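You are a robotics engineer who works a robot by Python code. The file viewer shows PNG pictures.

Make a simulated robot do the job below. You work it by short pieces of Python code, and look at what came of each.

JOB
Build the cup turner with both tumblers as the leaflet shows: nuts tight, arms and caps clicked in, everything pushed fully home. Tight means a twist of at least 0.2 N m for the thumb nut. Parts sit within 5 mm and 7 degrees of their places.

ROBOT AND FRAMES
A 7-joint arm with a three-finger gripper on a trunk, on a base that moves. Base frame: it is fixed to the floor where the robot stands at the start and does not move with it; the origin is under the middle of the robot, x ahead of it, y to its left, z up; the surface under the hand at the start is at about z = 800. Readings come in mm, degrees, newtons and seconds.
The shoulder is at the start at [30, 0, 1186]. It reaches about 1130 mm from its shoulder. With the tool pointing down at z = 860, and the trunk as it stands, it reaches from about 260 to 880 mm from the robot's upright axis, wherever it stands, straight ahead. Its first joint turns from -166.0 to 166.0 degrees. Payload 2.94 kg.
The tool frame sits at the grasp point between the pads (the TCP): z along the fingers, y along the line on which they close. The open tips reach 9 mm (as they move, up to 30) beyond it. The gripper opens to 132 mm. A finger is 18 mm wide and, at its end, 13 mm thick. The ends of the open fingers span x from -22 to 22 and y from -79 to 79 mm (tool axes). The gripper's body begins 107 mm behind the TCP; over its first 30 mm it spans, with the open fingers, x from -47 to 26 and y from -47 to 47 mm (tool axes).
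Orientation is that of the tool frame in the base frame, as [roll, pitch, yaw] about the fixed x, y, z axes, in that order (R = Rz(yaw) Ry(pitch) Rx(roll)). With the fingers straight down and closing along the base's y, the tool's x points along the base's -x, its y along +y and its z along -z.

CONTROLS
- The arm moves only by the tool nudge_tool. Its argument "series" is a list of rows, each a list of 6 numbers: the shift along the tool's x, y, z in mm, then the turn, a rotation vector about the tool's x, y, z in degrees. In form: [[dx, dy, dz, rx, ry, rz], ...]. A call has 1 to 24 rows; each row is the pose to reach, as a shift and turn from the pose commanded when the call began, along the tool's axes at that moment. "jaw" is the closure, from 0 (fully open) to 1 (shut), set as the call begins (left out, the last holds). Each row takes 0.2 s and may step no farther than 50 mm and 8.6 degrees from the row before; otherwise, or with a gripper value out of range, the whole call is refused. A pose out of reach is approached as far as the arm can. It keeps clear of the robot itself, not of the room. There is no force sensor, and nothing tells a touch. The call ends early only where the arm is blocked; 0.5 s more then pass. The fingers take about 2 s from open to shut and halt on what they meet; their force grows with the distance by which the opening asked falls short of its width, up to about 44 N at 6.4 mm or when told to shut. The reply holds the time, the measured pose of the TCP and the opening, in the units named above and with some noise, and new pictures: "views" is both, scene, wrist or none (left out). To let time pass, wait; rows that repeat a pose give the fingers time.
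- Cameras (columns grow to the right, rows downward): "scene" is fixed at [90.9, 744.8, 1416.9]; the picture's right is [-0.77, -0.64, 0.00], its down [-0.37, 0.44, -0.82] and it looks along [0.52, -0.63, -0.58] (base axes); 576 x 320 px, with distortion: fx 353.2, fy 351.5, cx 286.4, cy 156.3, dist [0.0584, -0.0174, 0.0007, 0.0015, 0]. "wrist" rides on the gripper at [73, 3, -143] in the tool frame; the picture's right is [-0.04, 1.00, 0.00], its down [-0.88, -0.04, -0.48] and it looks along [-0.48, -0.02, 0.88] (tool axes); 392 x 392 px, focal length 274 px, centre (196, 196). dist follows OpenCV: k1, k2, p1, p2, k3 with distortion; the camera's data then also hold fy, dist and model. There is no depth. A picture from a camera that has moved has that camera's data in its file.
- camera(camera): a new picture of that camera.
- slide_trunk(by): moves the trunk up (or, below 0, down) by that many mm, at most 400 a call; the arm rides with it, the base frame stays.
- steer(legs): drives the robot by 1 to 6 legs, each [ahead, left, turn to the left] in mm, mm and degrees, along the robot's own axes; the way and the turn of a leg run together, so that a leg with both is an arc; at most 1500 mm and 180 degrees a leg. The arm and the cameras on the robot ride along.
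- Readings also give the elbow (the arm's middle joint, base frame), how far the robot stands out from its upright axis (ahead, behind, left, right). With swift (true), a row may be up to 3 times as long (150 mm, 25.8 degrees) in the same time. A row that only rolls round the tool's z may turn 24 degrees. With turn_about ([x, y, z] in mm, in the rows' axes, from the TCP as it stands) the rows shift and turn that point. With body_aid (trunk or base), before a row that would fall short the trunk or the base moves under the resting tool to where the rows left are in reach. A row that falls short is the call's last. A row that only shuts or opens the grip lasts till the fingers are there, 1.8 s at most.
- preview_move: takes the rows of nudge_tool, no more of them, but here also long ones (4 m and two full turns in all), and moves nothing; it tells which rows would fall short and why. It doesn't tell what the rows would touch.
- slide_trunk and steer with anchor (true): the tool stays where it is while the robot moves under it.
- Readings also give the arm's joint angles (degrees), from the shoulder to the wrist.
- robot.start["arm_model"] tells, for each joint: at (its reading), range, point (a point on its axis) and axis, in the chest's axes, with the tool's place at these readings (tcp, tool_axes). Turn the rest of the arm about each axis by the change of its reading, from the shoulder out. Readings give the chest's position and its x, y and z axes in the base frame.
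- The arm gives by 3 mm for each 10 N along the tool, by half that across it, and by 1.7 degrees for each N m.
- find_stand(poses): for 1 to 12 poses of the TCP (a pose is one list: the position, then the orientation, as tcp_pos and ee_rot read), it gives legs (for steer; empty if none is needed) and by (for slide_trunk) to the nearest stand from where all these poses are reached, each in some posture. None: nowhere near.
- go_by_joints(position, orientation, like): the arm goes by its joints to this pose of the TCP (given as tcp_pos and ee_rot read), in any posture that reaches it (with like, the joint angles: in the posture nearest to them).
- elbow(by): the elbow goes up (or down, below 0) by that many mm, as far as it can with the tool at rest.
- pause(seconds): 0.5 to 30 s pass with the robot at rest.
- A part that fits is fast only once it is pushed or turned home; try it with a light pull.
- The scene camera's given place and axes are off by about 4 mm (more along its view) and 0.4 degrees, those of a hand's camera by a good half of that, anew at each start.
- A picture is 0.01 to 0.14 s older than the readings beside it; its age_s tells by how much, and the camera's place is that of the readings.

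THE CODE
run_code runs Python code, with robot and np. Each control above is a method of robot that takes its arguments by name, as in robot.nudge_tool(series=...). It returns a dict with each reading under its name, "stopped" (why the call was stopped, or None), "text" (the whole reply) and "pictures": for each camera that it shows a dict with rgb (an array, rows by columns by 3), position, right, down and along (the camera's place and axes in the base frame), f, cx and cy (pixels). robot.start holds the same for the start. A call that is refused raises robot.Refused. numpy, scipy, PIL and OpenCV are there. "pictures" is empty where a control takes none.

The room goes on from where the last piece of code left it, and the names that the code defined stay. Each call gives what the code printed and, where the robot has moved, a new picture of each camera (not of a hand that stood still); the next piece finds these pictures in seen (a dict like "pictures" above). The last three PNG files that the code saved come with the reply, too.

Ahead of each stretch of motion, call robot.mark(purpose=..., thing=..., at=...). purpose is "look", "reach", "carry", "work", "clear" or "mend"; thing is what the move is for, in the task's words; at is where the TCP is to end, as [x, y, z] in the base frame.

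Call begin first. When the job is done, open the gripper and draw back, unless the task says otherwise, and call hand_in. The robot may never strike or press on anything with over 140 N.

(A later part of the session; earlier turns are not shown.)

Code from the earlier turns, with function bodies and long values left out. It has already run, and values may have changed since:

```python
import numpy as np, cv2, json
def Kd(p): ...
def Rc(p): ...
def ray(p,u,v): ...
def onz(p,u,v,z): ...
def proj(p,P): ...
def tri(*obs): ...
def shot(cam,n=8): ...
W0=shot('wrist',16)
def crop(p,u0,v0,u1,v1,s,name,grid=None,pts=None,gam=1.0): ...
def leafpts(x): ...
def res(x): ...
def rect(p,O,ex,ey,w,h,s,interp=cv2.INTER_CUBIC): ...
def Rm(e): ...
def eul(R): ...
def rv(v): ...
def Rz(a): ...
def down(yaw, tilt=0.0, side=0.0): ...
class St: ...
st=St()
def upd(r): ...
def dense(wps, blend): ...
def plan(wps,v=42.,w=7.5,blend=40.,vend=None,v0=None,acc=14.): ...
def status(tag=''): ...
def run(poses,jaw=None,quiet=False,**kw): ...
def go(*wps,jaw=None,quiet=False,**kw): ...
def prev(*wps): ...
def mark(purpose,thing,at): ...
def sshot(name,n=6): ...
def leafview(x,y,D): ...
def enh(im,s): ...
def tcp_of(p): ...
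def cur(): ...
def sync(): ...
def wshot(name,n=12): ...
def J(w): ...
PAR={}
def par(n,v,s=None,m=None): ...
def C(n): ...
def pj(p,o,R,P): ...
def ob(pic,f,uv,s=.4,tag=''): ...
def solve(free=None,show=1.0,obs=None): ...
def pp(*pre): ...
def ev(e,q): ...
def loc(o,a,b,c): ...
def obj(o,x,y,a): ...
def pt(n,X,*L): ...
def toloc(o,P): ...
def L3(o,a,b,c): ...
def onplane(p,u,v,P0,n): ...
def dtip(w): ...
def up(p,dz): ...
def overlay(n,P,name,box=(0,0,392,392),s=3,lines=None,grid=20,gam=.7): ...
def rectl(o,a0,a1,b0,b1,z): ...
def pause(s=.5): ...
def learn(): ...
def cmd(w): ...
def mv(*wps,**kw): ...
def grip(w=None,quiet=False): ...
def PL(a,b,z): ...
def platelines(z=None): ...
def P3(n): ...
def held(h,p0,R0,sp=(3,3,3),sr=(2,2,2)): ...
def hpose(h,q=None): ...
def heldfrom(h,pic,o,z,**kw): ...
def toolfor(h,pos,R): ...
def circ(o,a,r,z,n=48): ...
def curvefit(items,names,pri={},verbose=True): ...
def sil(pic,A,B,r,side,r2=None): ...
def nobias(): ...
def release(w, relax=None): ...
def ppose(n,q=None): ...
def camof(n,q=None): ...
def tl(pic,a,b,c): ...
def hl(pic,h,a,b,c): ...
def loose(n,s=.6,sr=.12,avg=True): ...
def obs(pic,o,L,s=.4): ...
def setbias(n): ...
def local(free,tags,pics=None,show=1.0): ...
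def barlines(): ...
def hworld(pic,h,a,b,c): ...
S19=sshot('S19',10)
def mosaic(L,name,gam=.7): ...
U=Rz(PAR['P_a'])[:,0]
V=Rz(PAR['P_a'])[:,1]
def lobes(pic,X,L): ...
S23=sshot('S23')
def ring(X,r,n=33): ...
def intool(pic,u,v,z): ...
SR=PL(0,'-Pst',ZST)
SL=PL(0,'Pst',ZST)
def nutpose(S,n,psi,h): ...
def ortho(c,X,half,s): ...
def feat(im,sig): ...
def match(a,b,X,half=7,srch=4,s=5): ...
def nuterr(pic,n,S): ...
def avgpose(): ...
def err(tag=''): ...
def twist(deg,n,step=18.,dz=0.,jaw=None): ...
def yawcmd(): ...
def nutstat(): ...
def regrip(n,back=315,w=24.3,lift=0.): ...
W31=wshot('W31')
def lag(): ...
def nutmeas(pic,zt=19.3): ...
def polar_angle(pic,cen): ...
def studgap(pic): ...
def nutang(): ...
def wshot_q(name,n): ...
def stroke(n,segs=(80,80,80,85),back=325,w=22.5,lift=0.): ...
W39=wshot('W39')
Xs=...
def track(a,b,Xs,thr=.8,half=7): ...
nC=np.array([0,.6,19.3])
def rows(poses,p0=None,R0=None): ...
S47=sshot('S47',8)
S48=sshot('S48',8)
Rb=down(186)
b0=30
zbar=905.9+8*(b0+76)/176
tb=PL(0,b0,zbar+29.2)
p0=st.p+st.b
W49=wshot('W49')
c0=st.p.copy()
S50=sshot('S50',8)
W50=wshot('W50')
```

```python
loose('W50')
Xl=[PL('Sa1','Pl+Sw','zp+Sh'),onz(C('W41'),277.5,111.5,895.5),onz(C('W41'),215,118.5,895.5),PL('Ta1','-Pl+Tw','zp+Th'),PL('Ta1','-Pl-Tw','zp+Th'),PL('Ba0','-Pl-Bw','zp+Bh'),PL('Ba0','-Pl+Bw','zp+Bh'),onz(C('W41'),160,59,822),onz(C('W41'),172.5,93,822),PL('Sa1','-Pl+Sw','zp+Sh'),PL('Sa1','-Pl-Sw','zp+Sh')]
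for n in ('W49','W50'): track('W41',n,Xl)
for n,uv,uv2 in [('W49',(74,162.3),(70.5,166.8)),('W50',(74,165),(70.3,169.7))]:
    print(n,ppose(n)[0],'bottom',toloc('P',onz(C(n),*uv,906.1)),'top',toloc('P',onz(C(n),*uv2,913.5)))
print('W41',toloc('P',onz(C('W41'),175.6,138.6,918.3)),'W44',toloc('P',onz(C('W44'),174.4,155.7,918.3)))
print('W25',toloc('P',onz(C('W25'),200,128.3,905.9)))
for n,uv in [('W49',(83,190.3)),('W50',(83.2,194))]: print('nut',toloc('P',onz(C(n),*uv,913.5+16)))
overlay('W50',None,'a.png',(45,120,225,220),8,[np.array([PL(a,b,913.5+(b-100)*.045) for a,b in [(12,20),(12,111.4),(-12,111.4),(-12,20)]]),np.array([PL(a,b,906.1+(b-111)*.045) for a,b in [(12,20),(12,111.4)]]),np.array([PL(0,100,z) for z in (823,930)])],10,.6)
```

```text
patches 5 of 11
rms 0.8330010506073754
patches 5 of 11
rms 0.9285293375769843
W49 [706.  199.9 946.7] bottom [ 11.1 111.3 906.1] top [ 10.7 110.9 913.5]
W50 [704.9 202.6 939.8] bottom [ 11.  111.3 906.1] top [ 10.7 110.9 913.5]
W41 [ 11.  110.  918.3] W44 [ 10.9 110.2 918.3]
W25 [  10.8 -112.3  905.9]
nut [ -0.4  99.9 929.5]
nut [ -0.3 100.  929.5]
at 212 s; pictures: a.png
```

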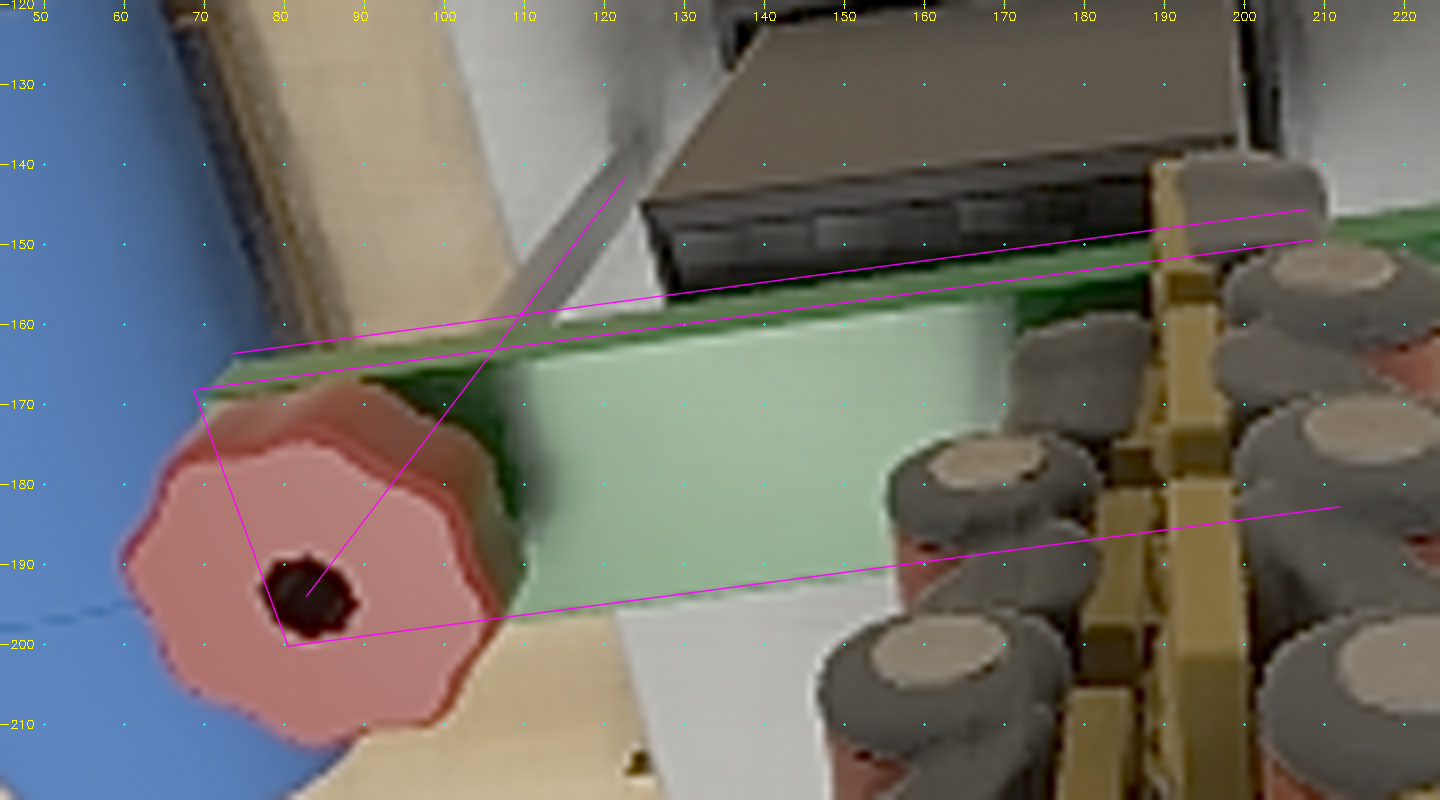

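```python
c0=st.p.copy()
run([(up(c0,-s),st.R) for s in (1,2,3)],quiet=True); pause(); err()
S51=sshot('S51',8); W51=wshot('W51')
mosaic([(S23,(208,130,250,170),10),(S50,(208,130,250,170),10),(S51,(208,130,250,170),10)],'a.png',gam=.6)
```

```text
at [705.2 202.2 936.9] defl(u,v,z) [-0.4, -0.7, 1.2] rot [-0.01, -0.18, -0.2] open 0.2 J7 -169.1
W51 settled [705.3 202.4 936.9] err [ 0.6 -2.5  3.2] [-0.16, 0.01, -0.02]
at 213 s; pictures: scene, wrist, a.png
```

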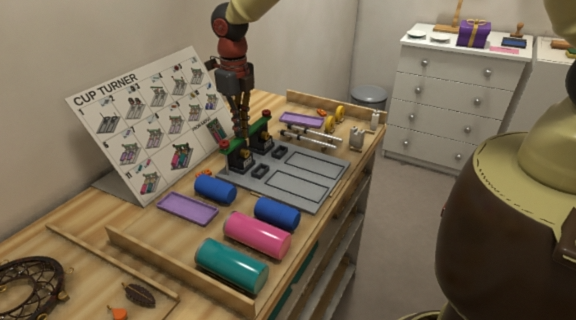

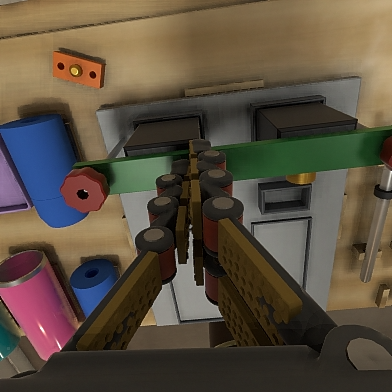

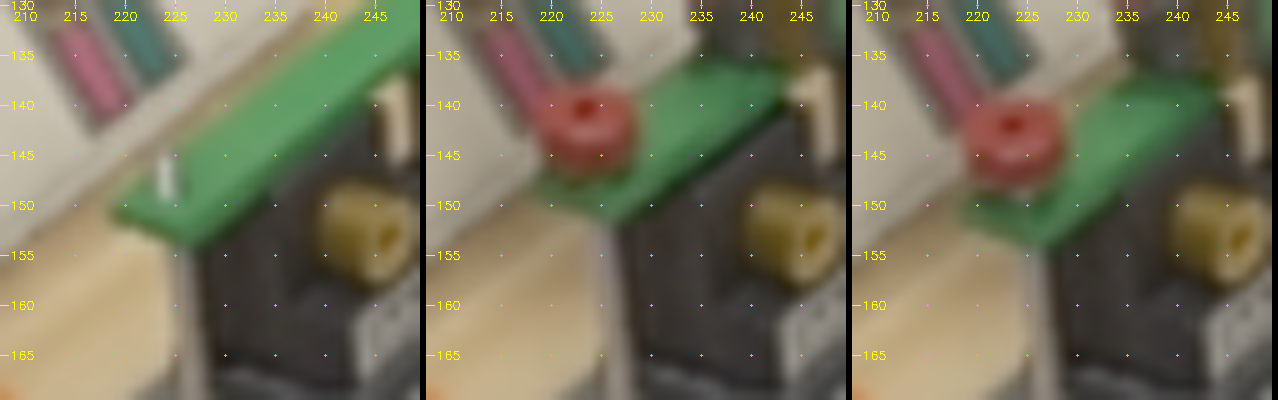

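```python
RgL=down(186); gL=np.array([SL[0],SL[1],945.])-RgL@np.array([0,.6,0])
mark('reach','thumb nut',gL)
p0=st.p+st.b
mv((up(p0,32),RgL),(up(gL,26),RgL),(up(gL,18),RgL),v=16,acc=4,v0=5,vend=2,blend=[16,8],quiet=True,jaw=J(40)); pause()
W52=wshot('W52'); loose('W52'); track('W41','W52',Xs); setbias('W52')
overlay('W52',[up(SL,6.3)],'a.png',(130,110,250,210),8,platelines(),10,.7)
```

```text
W52 settled [693.3 269.8 962.2] err [ 0.6 -1.4  1.2] [-0.25, 0.03, 0.13]
patches 8 of 8
rms 0.7968148510193841
bias [ 0.7 -1.7  2.4] [-0.11, -0.01, -0.07]
at 216 s; pictures: scene, wrist, a.png
```

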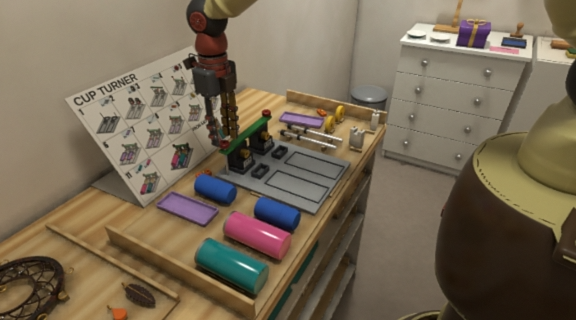

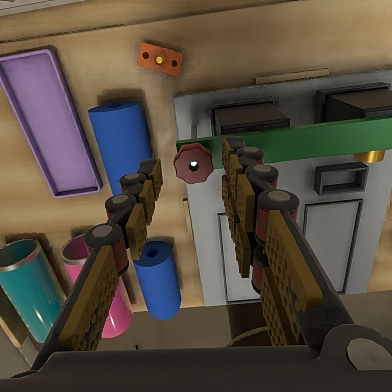

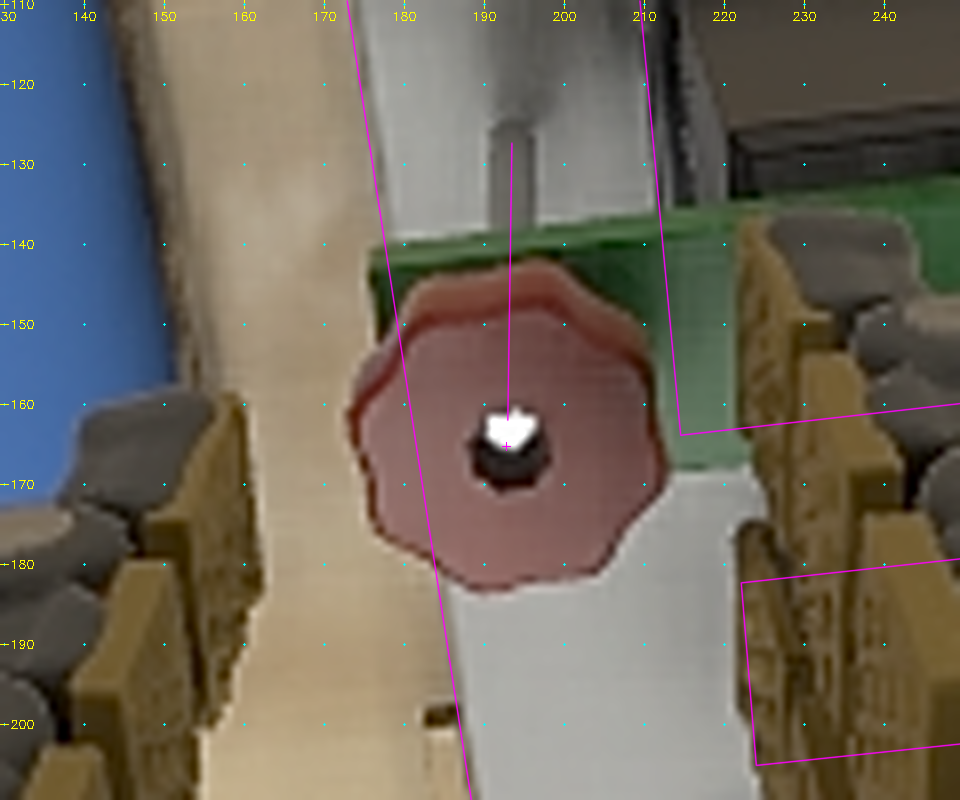

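```python
mv((up(gL,8),RgL),(gL,RgL),v=6,acc=3,v0=3,vend=2,blend=3,quiet=True)
grip(22.5,True); print('start',nutang())
mark('work','thumb nut',up(gL,-4))
twist(328,nC,step=21,dz=2.0); print(328,nutang(),round(lag(),2)); err()
for k,lift in ((2,1.0),(3,0.)):
    regrip(nC,back=328,w=22.5,lift=lift); a0=nutang()
    twist(328,nC,step=21,dz=.9); print(328*k,a0,nutang(),round(lag(),2))
err(); W53=wshot('W53')
mosaic([(W31,(165,145,220,200),10),(W53,(165,145,220,200),10)],'a.png',gam=.55)
```

```text
start (-8.4, 6.3)
328 (-8.3, 6.1) 0.37
 at [693.3 269.  943.4] defl(u,v,z) [0.1, -0.1, 0.4] rot [-0.16, -0.05, -0.27] open 26.8 J7 164.4
656 (4.0, 5.6) (3.9, 5.6) 0.47
984 (19.1, 5.3) (20.1, 4.9) 0.47
 at [694.  268.4 942.8] defl(u,v,z) [0.7, -0.8, 0.6] rot [-0.16, 0.01, -0.29] open 26.4 J7 164.4
W53 settled [694.1 269.9 942.1] err [ 1.7 -0.9  2.3] [-0.29, -0.01, -0.25]
at 241 s; pictures: scene, wrist, a.png
```

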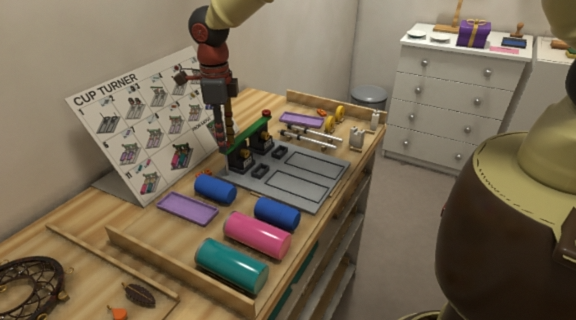

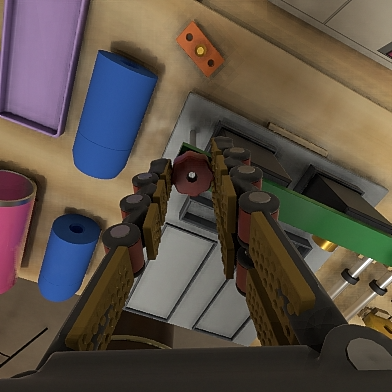

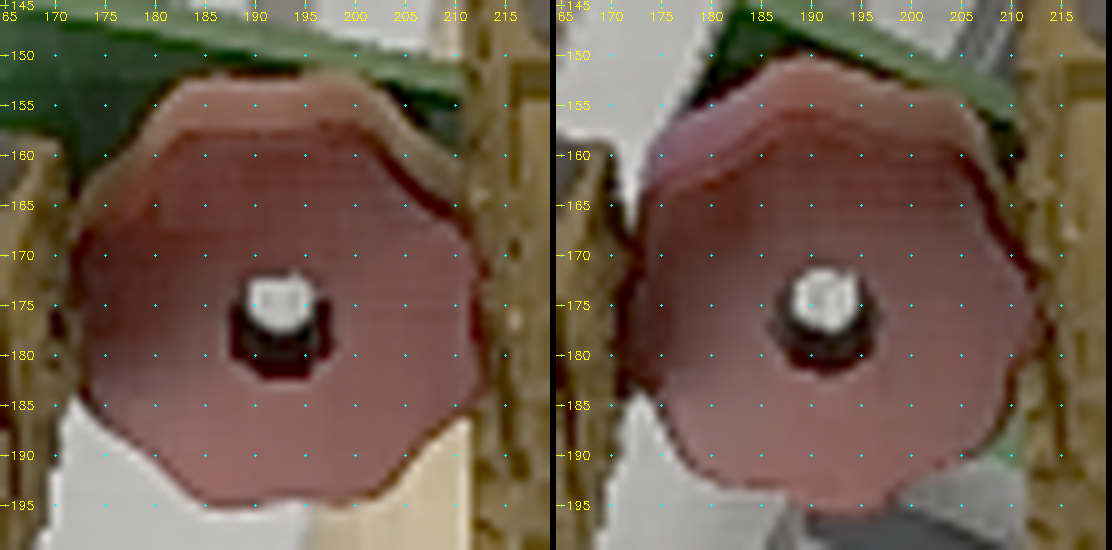

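```python
done=stroke(nC,segs=(208,120),back=328)
if not done: done=stroke(nC,segs=(80,60,60,64,64),back=328)
print(done); err(); S54=sshot('S54',8); W54=wshot('W54')
mosaic([(S23,(208,100,282,180),9),(S54,(208,100,282,180),9)],'a.png',gam=.6)
```

```text
start -12.4 lag -0.13
208 lag -0.03 open 26.7 nut (-13.6, 4.5)
328 lag 0.47 open 26.7 nut (-14.2, 4.4)
start -0.9 lag 0.07
80 lag 0.07 open 27.1 nut (-0.2, 4.2)
140 lag 0.07 open 27.1 nut (-0.8, 3.9)
200 lag -0.53 open 26.6 nut (-20.9, 4.3)
True
 at [691.  269.3 940.5] defl(u,v,z) [-2.0, 1.6, -0.3] rot [0.14, 0.16, 0.48] open 26.6 J7 35.3
W54 settled [691.  269.8 940.2] err [-1.7  0.1  1.8] [0.03, 0.14, 0.39]
at 262 s; pictures: scene, wrist, a.png
```

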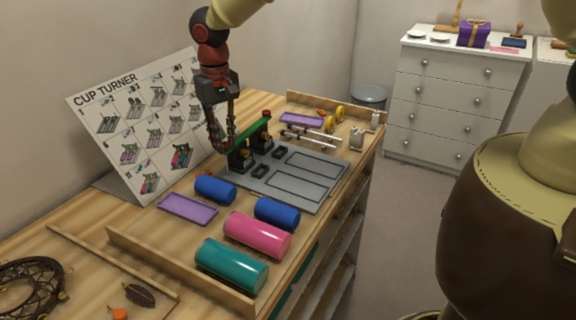

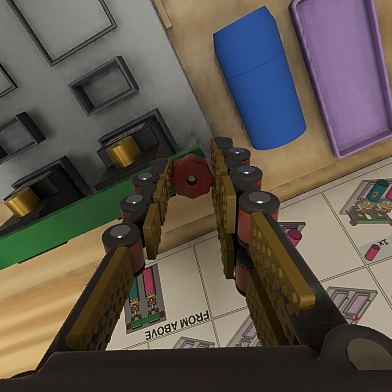

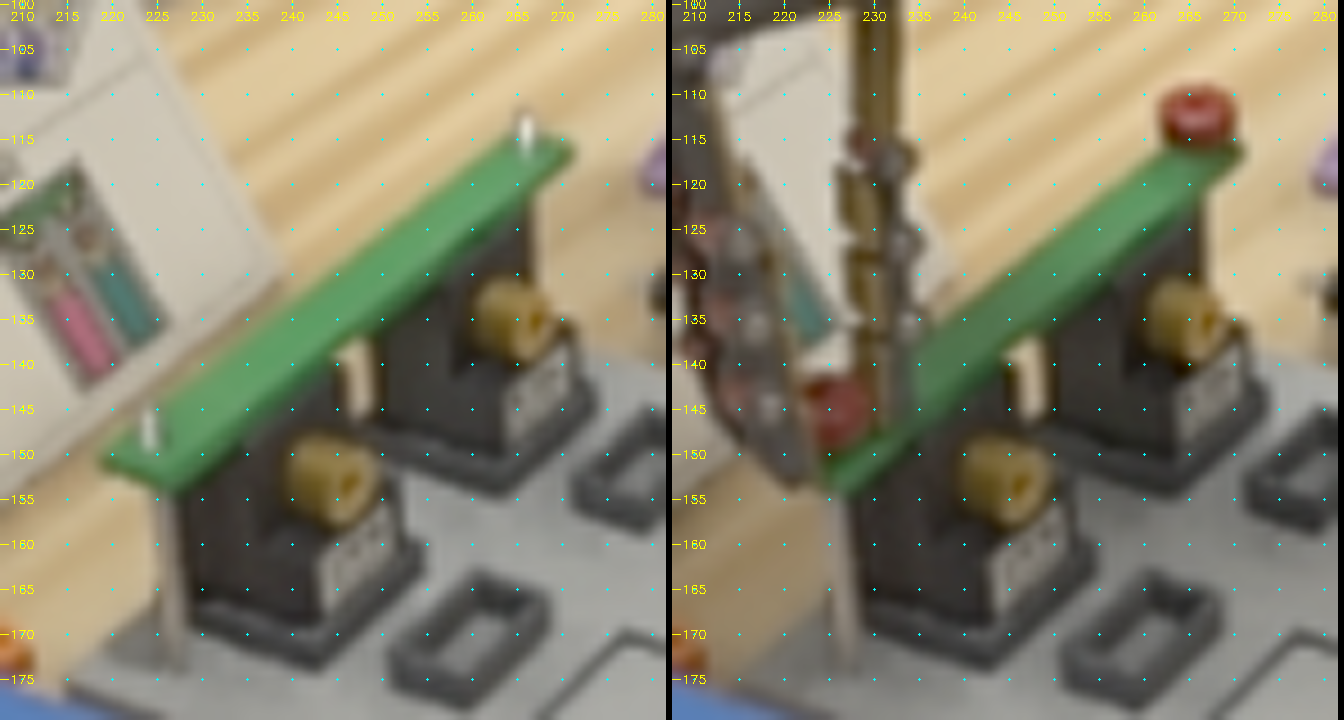

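```python
a0=nutang()[0]
grip(None,True); twist(12,nC,step=6); err(); print(a0,nutang(),lag())
mark('clear','thumb nut',up(st.p,40))
grip(40,True)
RgR=down(20); gR=np.array([SR[0],SR[1],941.3])-RgR@np.array([0,.6,0])
mark('reach','thumb nut',gR)
p0=st.p+st.b; y0=yawcmd()
mv((up(p0,42),down(y0+3)),(up(gR,42),down(18)),(up(gR,20),RgR),v=30,acc=7,v0=5,vend=2,blend=[22,20],quiet=True); pause()
W55=wshot('W55'); loose('W55')
overlay('W55',[up(SR,2)],'a.png',(110,90,290,230),6,platelines(),10,.7)
```

```text
at [691.6 269.6 940.4] defl(u,v,z) [-1.3, 1.8, -0.4] rot [0.23, 0.21, 0.9] open 25.8 J7 46.7
-20.9 (-22.1, 4.3) -1.126357113098436
W55 settled [729.1  72.3 961. ] err [ 0.2 -1.2  2. ] [0.12, 0.15, -0.1]
at 268 s; pictures: scene, wrist, a.png
```

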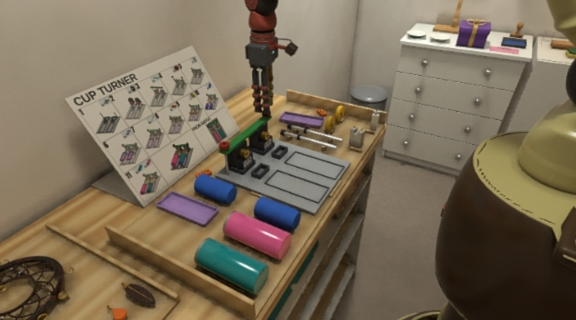

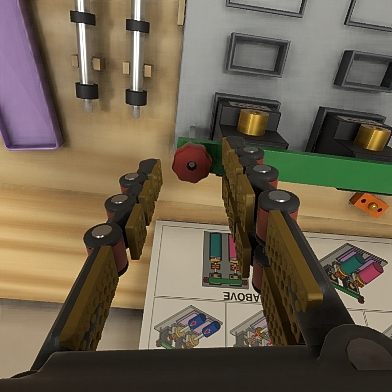

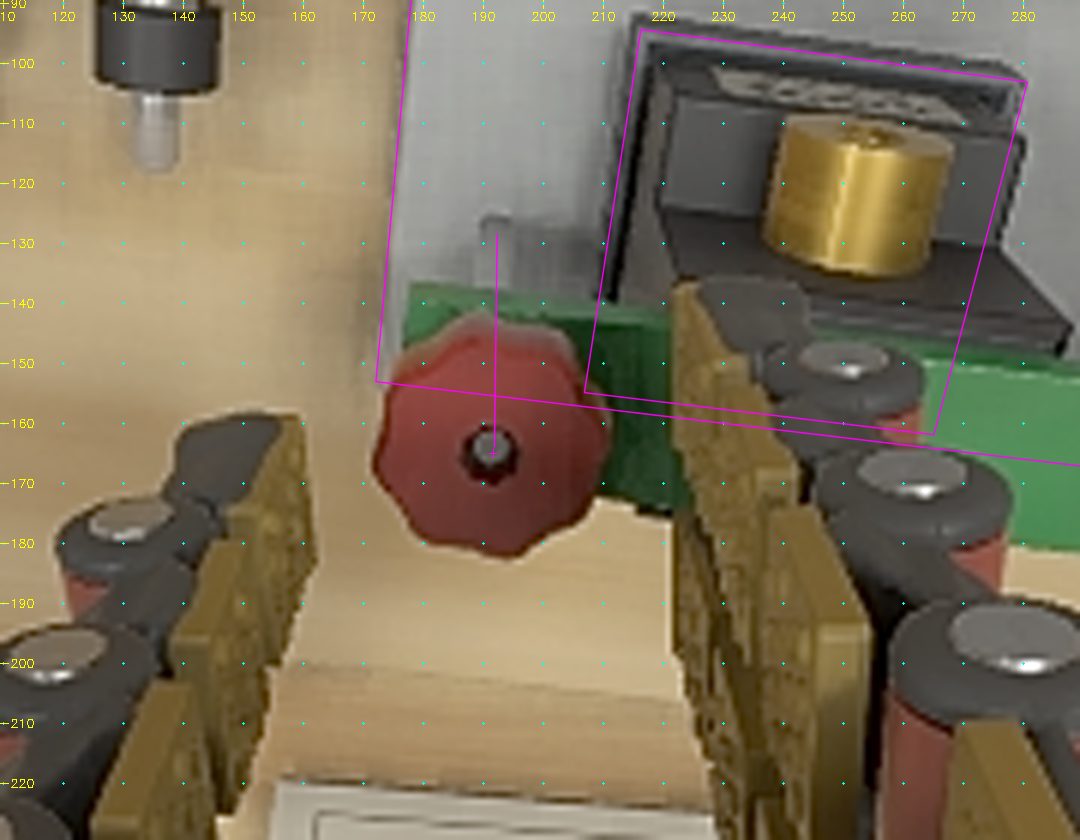

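```python
obs('W55','P',[(0,'-Pst','zp+Psh',191.2,163.8)],.3); local(['W55.'],['P '],['W55']); setbias('W55')
mv((up(gR,10),RgR),(gR,RgR),v=6,acc=3,v0=3,vend=2,blend=3,quiet=True)
grip(None,True); a0=nutang(); print(a0,lag())
mark('work','thumb nut',gR)
tot=0
for d in (30,25,25,25,25,25):
    twist(d,nC,step=10); tot+=d; a=nutang(); print(tot,a,round(lag(),2))
    if lag()<-.6 or abs((a[0]-a0[0]+22.5)%45-22.5)>5: break
err(); S56=sshot('S56',8)
mosaic([(S23,(208,100,282,180),9),(S56,(208,100,282,180),9)],'a.png',gam=.6)
```

```text
rms 0.1631712718335718
bias [-0.  -1.2  2.3] [0.09, 0.15, -0.14]
(17.7, 4.3) 0.4371918927361662
30 (17.4, 4.3) 0.24
55 (16.7, 4.3) -0.26
80 (15.5, 4.0) -0.16
105 (12.2, 3.8) -0.56
 at [728.8  70.9 940.9] defl(u,v,z) [-0.2, -1.3, -0.4] rot [-0.1, -0.09, 0.77] open 26.4 J7 90.1
at 275 s; pictures: scene, wrist, a.png
```

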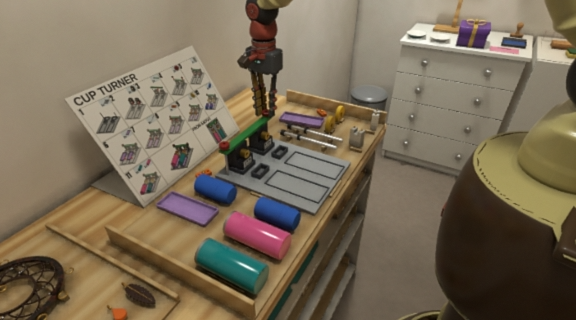

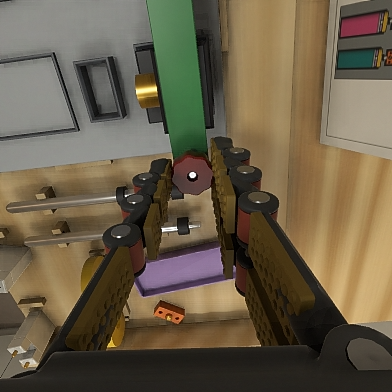

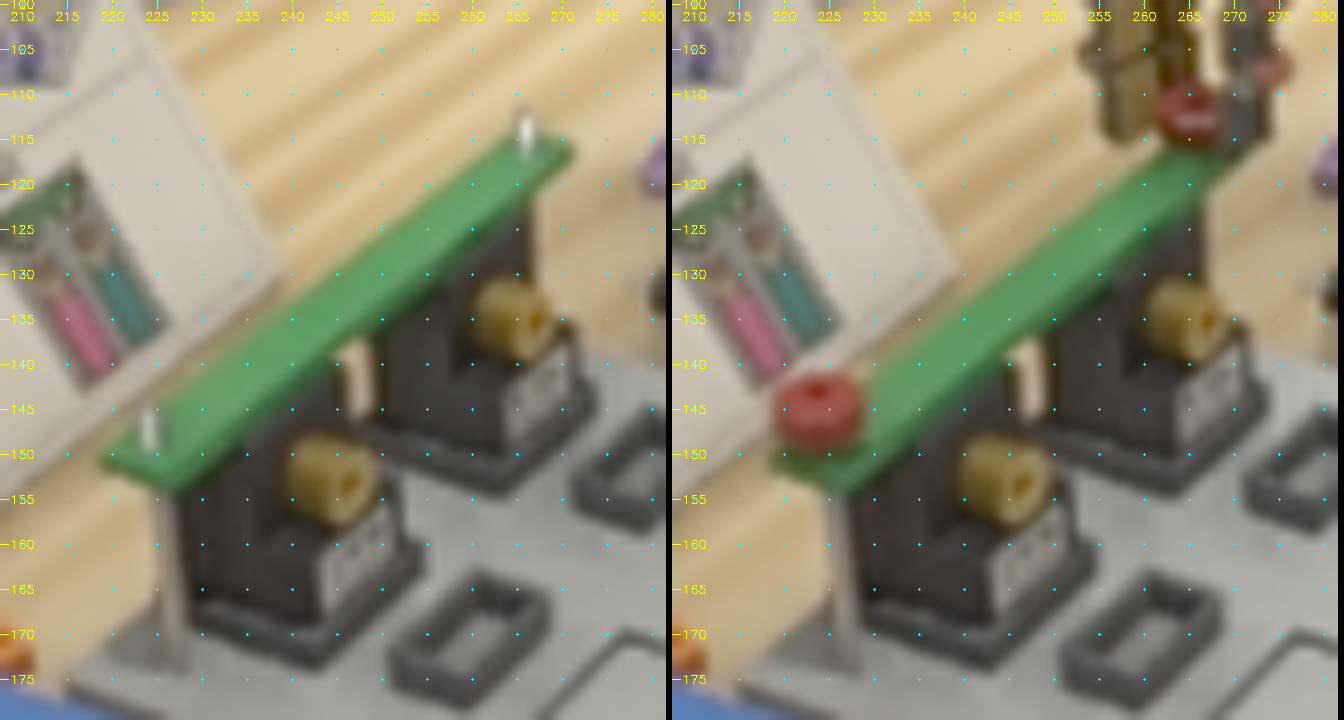

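```python
mosaic([(W39,(25,25,150,100),7),(W39,(262,25,370,130),7)],'a.png',gam=1.1)
mosaic([(W0,(48,112,112,162),12),(W0,(158,100,194,154),12)],'b.png',gam=1.1)
```

```text
at 275 s; pictures: a.png, b.png
```

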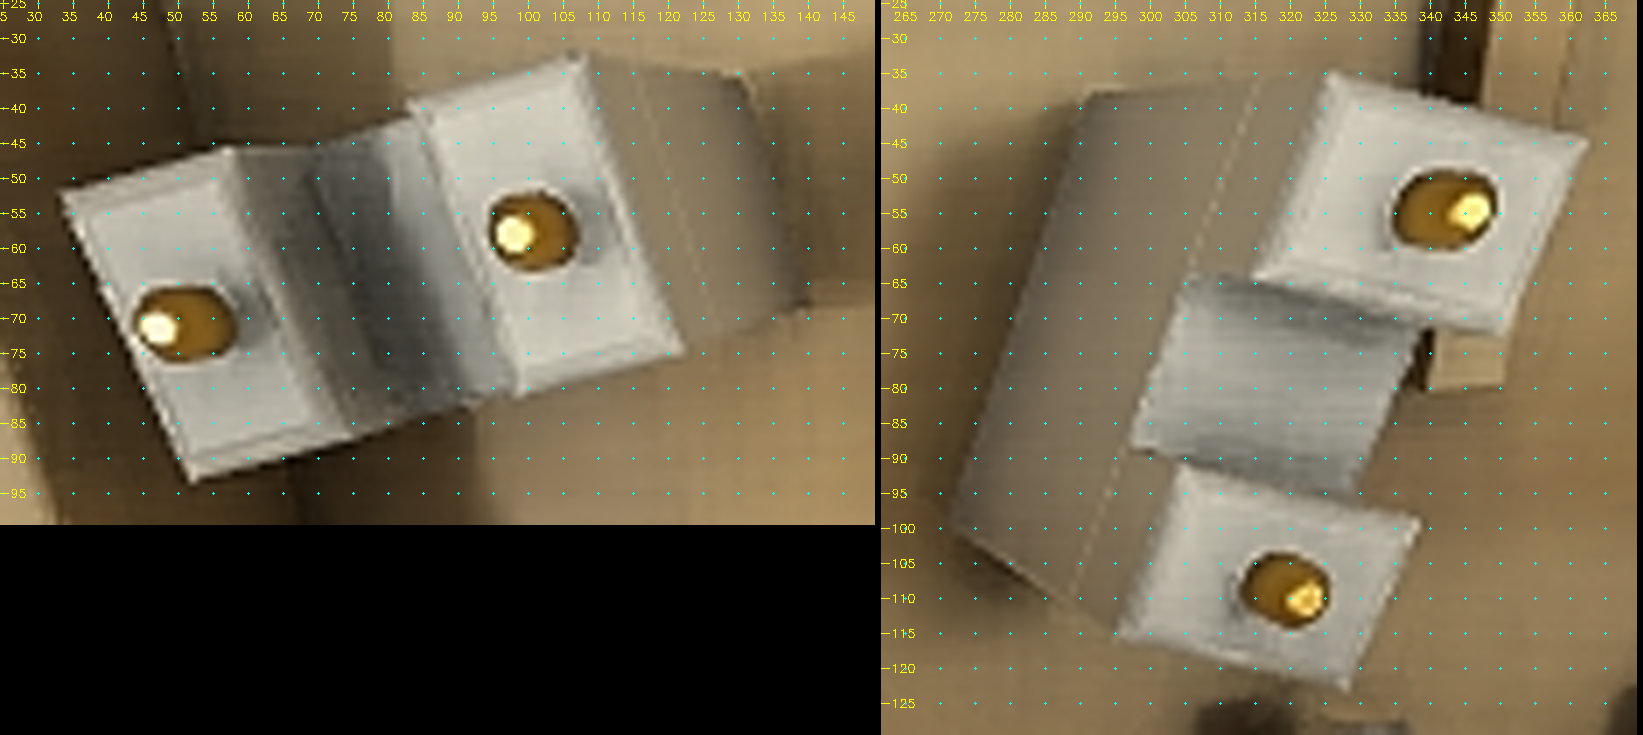

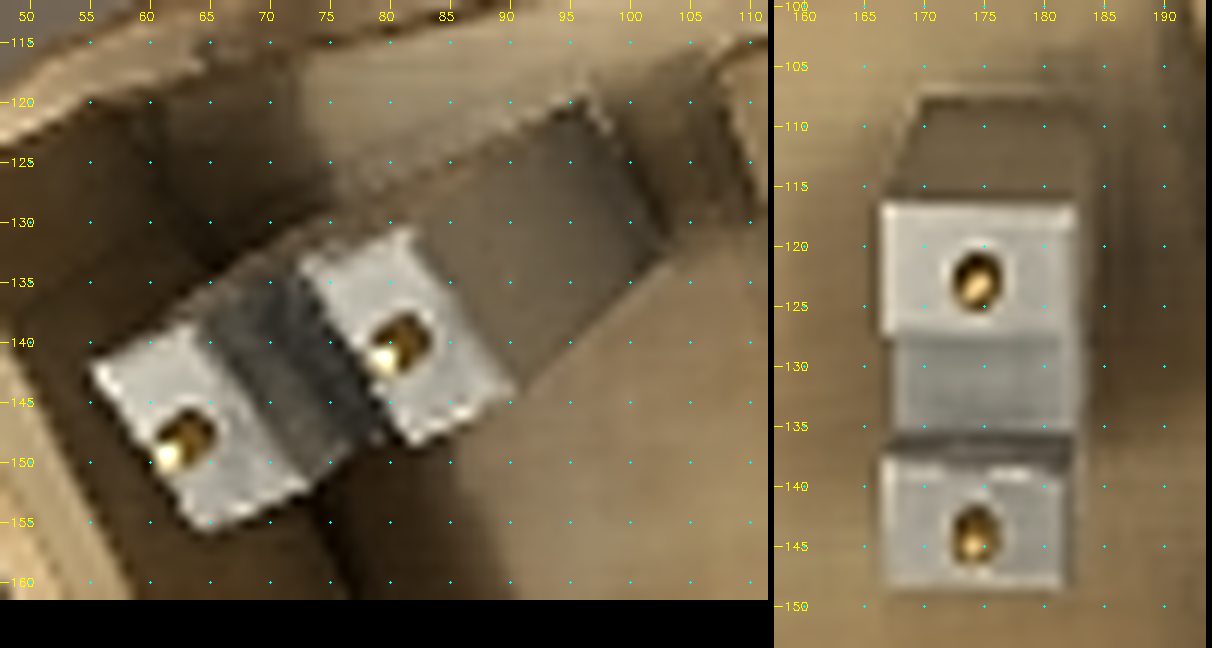

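```python
obj('q1',510,-96,-93); obj('q2',512,-222,22); par('zr',808.5)
for n,v in dict(Qt=10,Qw=20,Qn=7,QH=57,Qp=13.5,QP=64).items(): par(n,v)
H_='zr+QH'; P_='zr+QP'
obs('W39','q1',[('Qt','-Qw',H_,325,34.7),('-Qt','-Qw',H_,362.5,44.5),('-Qt','-Qn',H_,351.3,72.7),('Qt','-Qn',H_,314.3,63.7),('Qt','Qn',H_,304,90.7),('-Qt','Qn',H_,338.8,98.7),('-Qt','Qw',H_,328.3,123),('Qt','Qw',H_,294.8,115.3),('Qt','-Qw','zr',290.7,38),('Qt','Qw','zr',271.5,99.7),(0,'-Qp',P_,346,54.7),(0,'Qp',P_,322,110)])
obs('W0','q1',[('Qt','-Qw',H_,166.3,116.3),('-Qt','-Qw',H_,182.8,116.4),('Qt','Qw',H_,166.6,148.5),('-Qt','Qw',H_,181.8,148.6),('Qt','-Qw','zr',169.6,107.5),(0,'-Qp',P_,174.3,123.3),(0,'Qp',P_,174,145.2)])
obs('W39','q2',[('-Qt','-Qw',H_,33,51.8),('-Qt','-Qn',H_,57.3,45.3),('Qt','-Qn',H_,74.5,87.3),('Qt','-Qw',H_,52,93.7),('-Qt','Qn',H_,82.8,38.7),('-Qt','Qw',H_,107.8,32),('Qt','Qw',H_,122.2,74.8),('Qt','Qn',H_,98.5,81.3),('-Qt','Qw','zr',131,35.5),('Qt','Qw','zr',140,68.3),(0,'-Qp',P_,47.2,71.5),(0,'Qp',P_,98,58)])
obs('W0','q2',[('-Qt','-Qw',H_,54.8,141.7),('Qt','-Qw',H_,64,156.3),('-Qt','Qw',H_,81.6,130.4),('Qt','Qw',H_,90.5,144.5),('-Qt','Qw','zr',96.3,119.5),('Qt','Qw','zr',103.2,132.6),(0,'-Qp',P_,61.6,149.4),(0,'Qp',P_,79.5,141.4)])
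local(['q1','q2','Q','zr','W39.'],['q1','q2']); pp('q','Q','zr','W39')
print('wall',toloc('q2',onz(C('W39'),7,13,853)),toloc('q2',onz(C('W39'),47,20,808.5)),toloc('q2',onz(C('W39'),73,110,808.5)))
print(toloc('P',L3('q1',0,0,0)),toloc('P',L3('q2',0,0,0)))
```

```text
res W39 q1 -Qt -Qn zr+QH [351.3  72.7] [-1.  -0.1]
rms 0.6753242755875889
W39.x=0.92±0.31; W39.rx=-0.13±0.10; W39.y=-0.53±0.36; W39.ry=0.05±0.09; W39.z=0.10±0.54; W39.rz=-0.00±0.09; q1_x=514.33±0.34; q1_y=-96.45±0.19; q1_a=-94.43±0.22; q2_x=522.63±0.39; q2_y=-226.01±0.60; q2_a=20.26±0.20; zr=808.96±1.44; Qt=10.06±0.07; Qw=19.94±0.11; Qn=6.73±0.08; QH=54.60±0.61; Qp=13.32±0.11; QP=62.50±0.65
wall [-30.  -29.4 853. ] [-30.4 -30.  808.5] [ 25.9 -38.  808.5]
[-241.9 -227.1    0. ] [-257.1 -356.     0. ]
at 275 s; pictures: none, as the robot has not moved
```

```python
mark('clear','thumb nut',up(st.p,40))
grip(38,True)
Rg=down(PAR['q2_a']-90); g=L3('q2',0,1,'zr+QH-21')+[0,0,30]
mark('reach','bearing post',g)
p0=st.p+st.b; nobias()
mv((up(p0,45),down(-83)),(up(g,95)+[15,20,0],Rg),(up(g,42),Rg),v=36,acc=8,v0=5,vend=3,blend=[22,35]); pause()
W57=wshot('W57'); loose('W57')
def postlines(o,z0='zr'): return [rectl(o,'-Qt','Qt','Qn','Qw',z0+'+QH'),rectl(o,'-Qt','Qt','-Qw','-Qn',z0+'+QH'),rectl(o,'-Qt','Qt','-Qw','Qw',z0)]
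overlay('W57',[L3('q2',0,s,'zr+QP') for s in ('Qp','-Qp')],'a.png',(130,100,260,230),9,postlines('q2'),10,.9)
```

```text
t 280.2 tcp [ 521.6 -225.9  915.2] err [-0.7 -0.8  0.6] rot err [0.13, -0.06, -0.06] open 38.0 J [24.9, 17.2, 34.8, 93.6, 0.3, 34.1, 44.6] 
W57 settled [ 521.3 -224.2  915.1] err [-1.   0.8  0.5] [0.18, -0.08, -0.01]
at 281 s; pictures: scene, wrist, a.png
```

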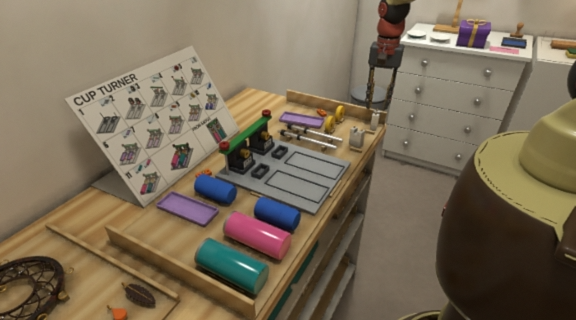

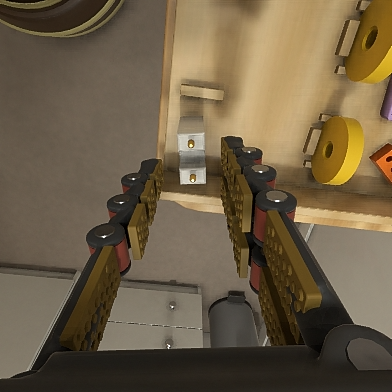

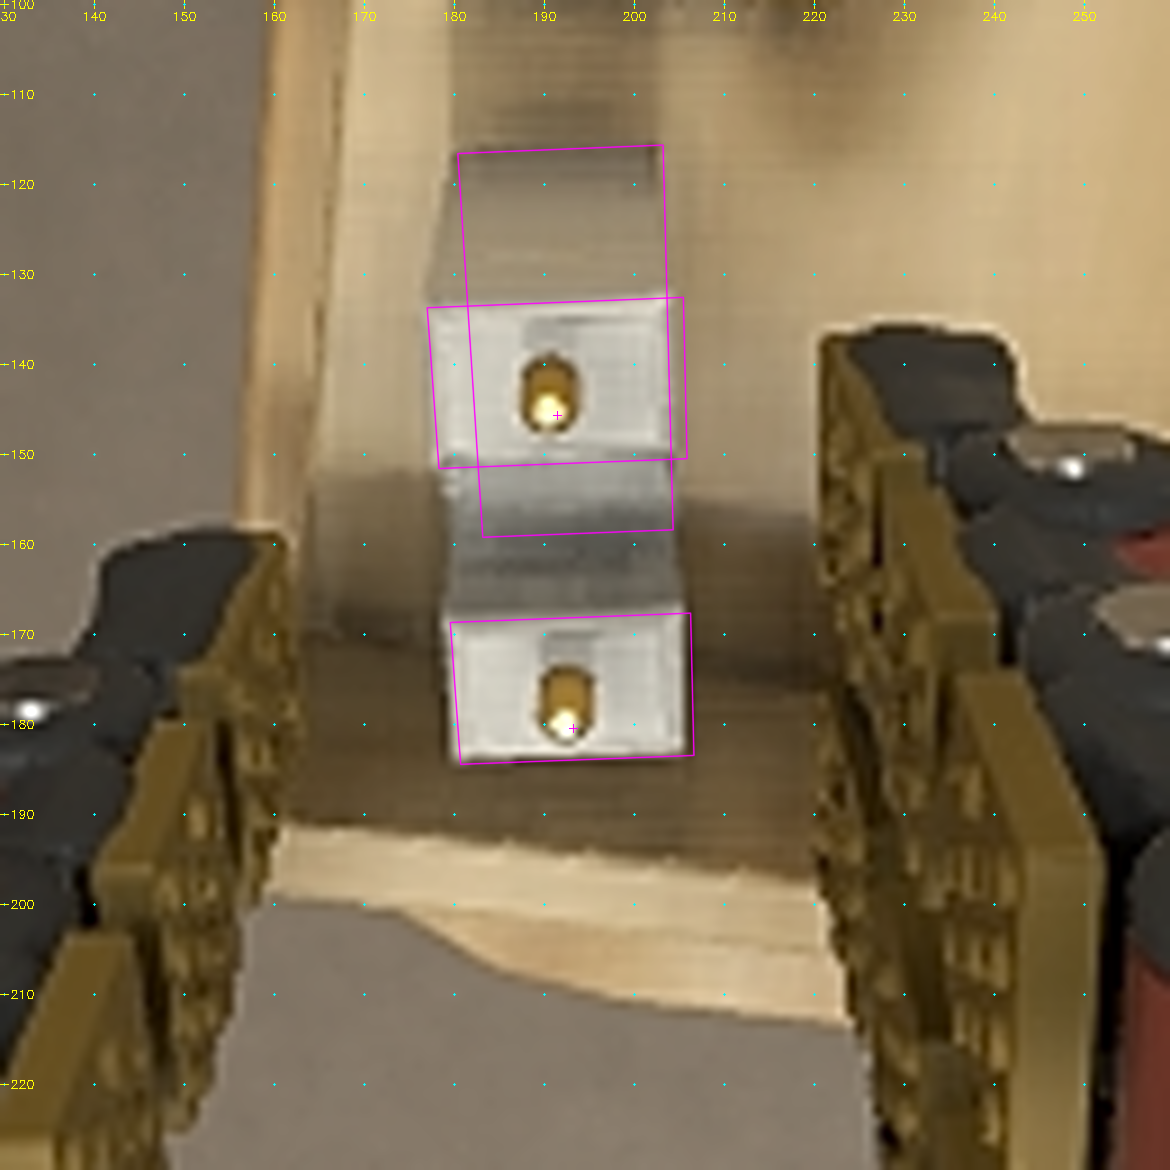

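```python
obs('W57','q2',[(0,'Qp','zr+QP',190.5,145.2),(0,'-Qp','zr+QP',192.5,180),('-Qt','Qw','zr+QH',176.8,133.5),('Qt','Qw','zr+QH',204.5,132.2),('-Qt','-Qw','zr+QH',179.8,184.6),('Qt','-Qw','zr+QH',205.8,183.6)])
local(['W57.'],['q2'],['W57']); setbias('W57')
mv((up(g,20),Rg),(g,Rg),v=8,acc=3,v0=4,vend=2,blend=4,quiet=True)
grip(None,True); err(); W58=wshot('W58'); loose('W58'); assert 18<st.last['opening']<22
heldfrom('hq2','W58','q2','zr',sp=(2,2,.8),sr=(1,1,1))
bc=(PAR['Ba0']+PAR['Ba1'])/2
T=toolfor('hq2',PL(bc,'-Pl',823.3),Rz(PAR['P_a'])); Rt=down(PAR['P_a']-90)
mark('carry','bearing post',T[0])
p0=st.p+st.b; nobias()
mv((up(p0,92),Rg),(up(T[0],78)-14*U-10*V,Rt),(up(T[0],28),Rt),v=34,acc=7,v0=4,vend=2,blend=[30,30]); pause()
W59=wshot('W59'); loose('W59')
def heldlines(pic,h,L): return [np.array([hworld(pic,h,*x) for x in l]) for l in L]
def R4(a0,a1,b0,b1,z): return [(a0,b0,z),(a1,b0,z),(a1,b1,z),(a0,b1,z),(a0,b0,z)]
PQ=[R4('-Qt','Qt','Qn','Qw','QH'),R4('-Qt','Qt','-Qw','-Qn','QH'),[('-Qt','Qw',0),('Qt','Qw',0)]]
overlay('W59',None,'a.png',(130,70,270,220),9,platelines()+heldlines('W59','hq2',PQ),10,.8)
```

```text
rms 0.7069232880143861
bias [-0.1  0.   0.6] [0.17, -0.07, -0.02]
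 at [ 521.3 -225.7  873.3] defl(u,v,z) [-1.0, -0.5, 0.8] rot [0.15, 0.01, -0.07] open 20.1 J7 44.6
W58 settled [ 521.5 -225.   872.7] err [-0.8  0.1  0.7] [0.37, -0.1, -0.11]
 t 288.3 tcp [648.3 105.8 917. ] err [-0.1 -1.9  2. ] rot err [0.02, -0.1, -0.27] open 20.1 J [-9.6, 28.3, 28.5, 81.7, 0.1, 41.1, 89.4] 
W59 settled [649.4 106.5 915.5] err [ 1.  -1.2  0.5] [0.04, -0.2, -0.16]
at 289 s; pictures: scene, wrist, a.png
```

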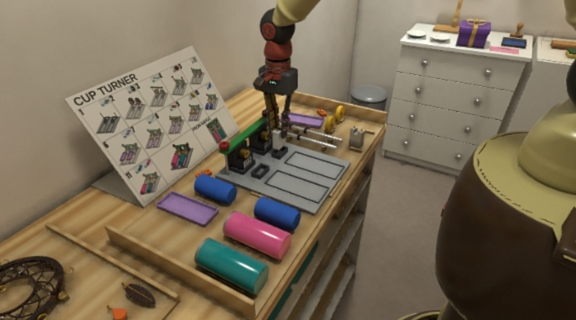

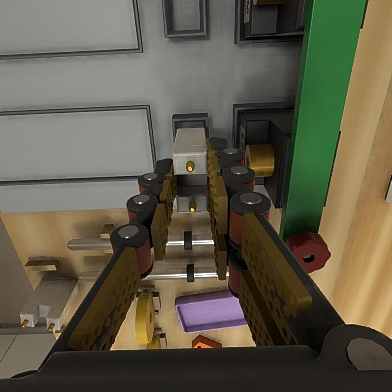

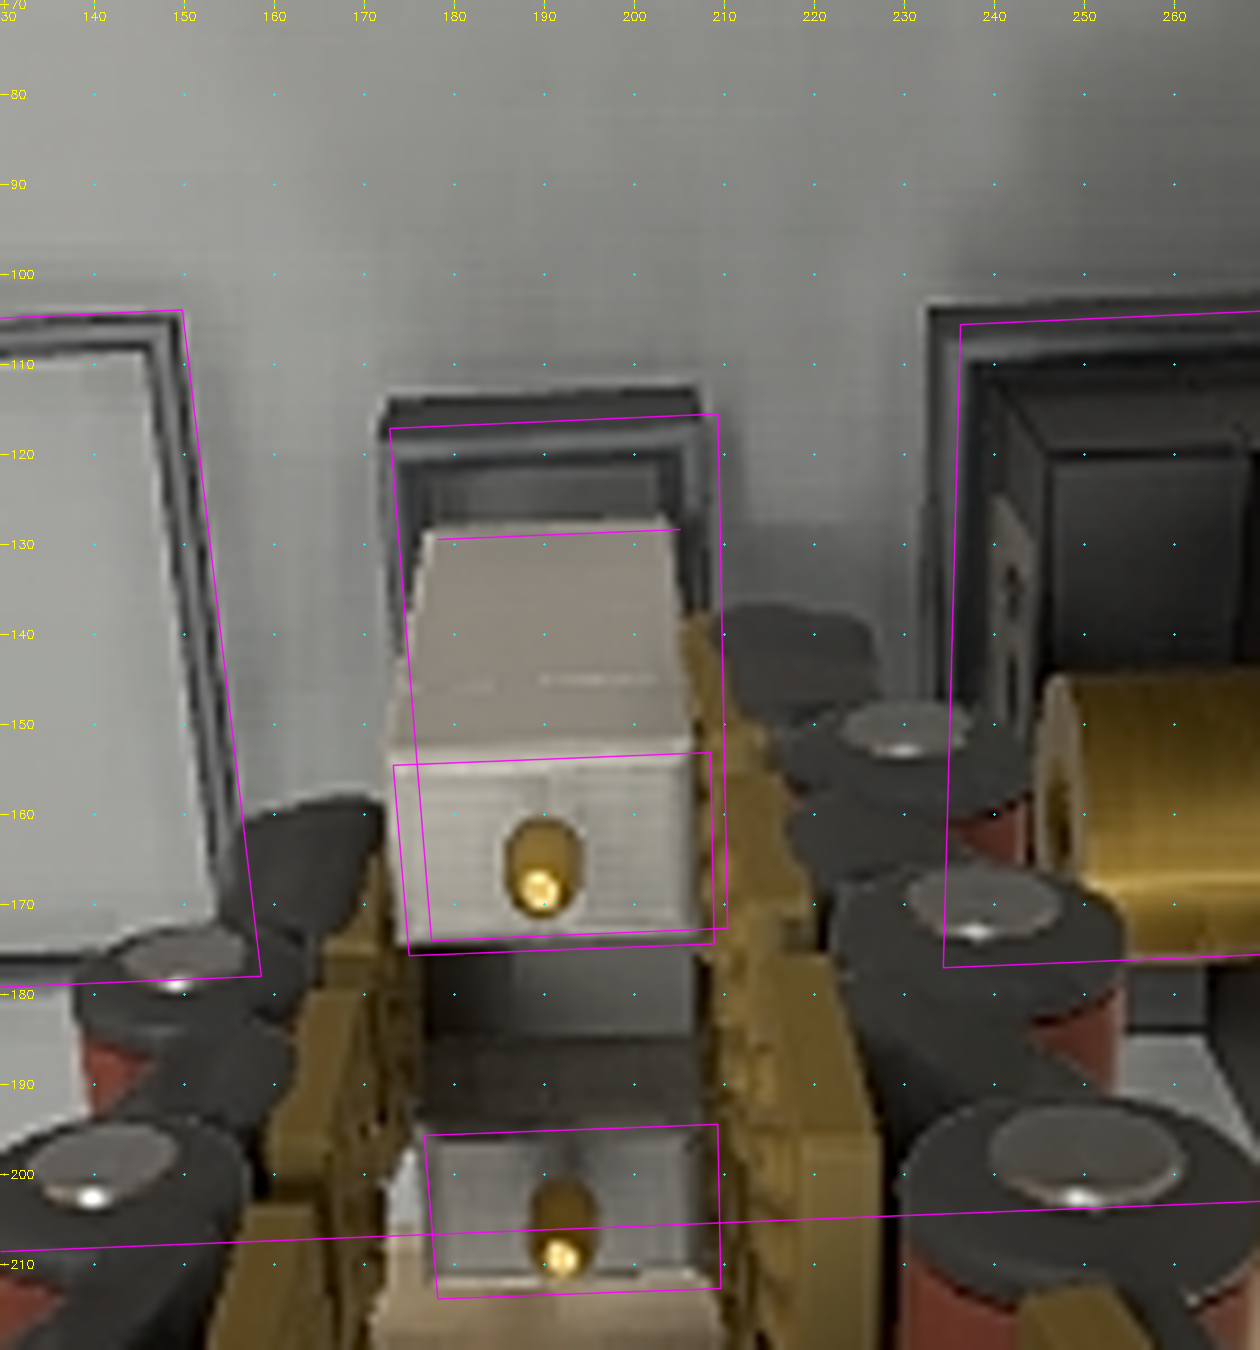

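```python
obs('W59','P',[('Ba0','-Pl+Bw','zp+Bh',171.5,118),('Ba1','-Pl+Bw','zp+Bh',208,116.7),('Ba0','-Pl+Bw','zp',172.7,113.7),('Ba1','-Pl+Bw','zp',207,112.3),('Ta1','-Pl+Tw','zp+Th',148.8,105.2),('Sa0','-Pl+Sw','zp',232.5,103.7)])
obs('W59','hq2',[('-Qt','Qw',0,177,128.2),('Qt','Qw',0,203.7,127.2),('-Qt','Qw','QH',172.3,152.7),('Qt','Qw','QH',206.7,151.3),(0,'Qp','QP',189.6,168.6),(0,'-Qp','QP',191.9,209.4)])
local(['W59.','hq2'],['P ','hq2'],['W59']); pp('hq2','W59'); setbias('W59')
def seat(h,pos,R,Rt):
    p,Rh=hpose(h); return np.array(pos)-Rt@p   # keep the tool upright, put the part's base point there
T0=seat('hq2',PL(bc,'-Pl',823.3),None,Rt); print(T0,ppose('W59')[0],eul(toolfor('hq2',T0,Rz(PAR['P_a']))[1]))
mv((up(T0,19),Rt),(up(T0,6),Rt),v=4,acc=2,v0=3,vend=2,blend=2,quiet=True); pause(); p,R=err()
```

```text
rms 0.5050765170404359
hq2_tx=-0.72±0.28; hq2_rx=0.09±0.25; hq2_ty=-0.27±0.26; hq2_ry=-0.08±0.26; hq2_tz=64.01±0.65; hq2_rz=0.11±0.41; W59.x=0.24±0.23; W59.rx=0.03±0.12; W59.y=0.61±0.24; W59.ry=0.01±0.12; W59.z=0.75±0.54; W59.rz=-0.06±0.11
bias [ 1.2 -0.6  1.2] [0.07, -0.19, -0.22]
[649.5 107.2 887.3] [649.6 107.1 916.2] [179.8  -0.3 100.4]
 at [648.2 106.7 893.3] defl(u,v,z) [-1.3, -0.3, -0.0] rot [0.03, -0.23, 0.24] open 20.1 J7 89.1
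at 291 s; pictures: scene, wrist
```

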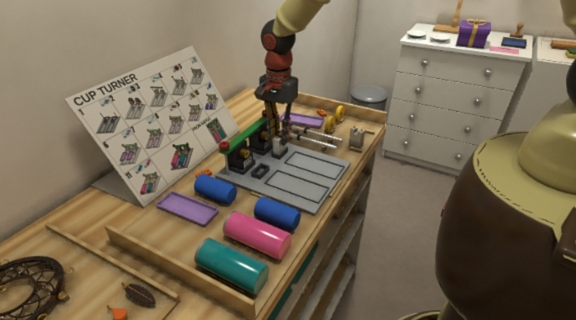

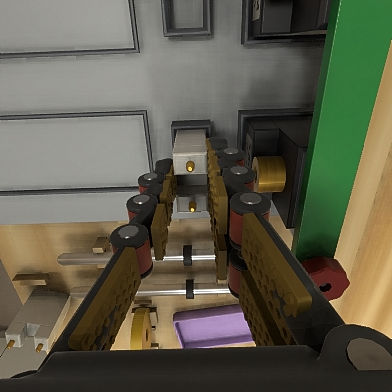

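```python
mark('work','bearing post',T0)
go((st.p+.8*U-[0,0,9],st.R),v=3,acc=2,v0=2,vend=2,quiet=True); pause(); err()
go((up(st.p,-6),st.R),v=3,acc=2,v0=2,vend=2,quiet=True); pause(); err()
W60=wshot('W60'); loose('W60')
overlay('W60',None,'a.png',(130,70,300,220),7,platelines()+heldlines('W60','hq2',PQ),10,.8)
```

```text
at [648.2 106.9 887.1] defl(u,v,z) [-2.1, -0.1, 2.7] rot [0.12, -0.23, 0.2] open 20.1 J7 88.8
 at [649.2 106.2 886.4] defl(u,v,z) [-1.3, -1.0, 8.1] rot [0.02, 0.15, 0.28] open 20.1 J7 88.9
W60 settled [649.7 106.9 886.1] err [ 0.6 -1.1  9. ] [0.13, 0.02, 0.1]
at 294 s; pictures: scene, wrist, a.png
```

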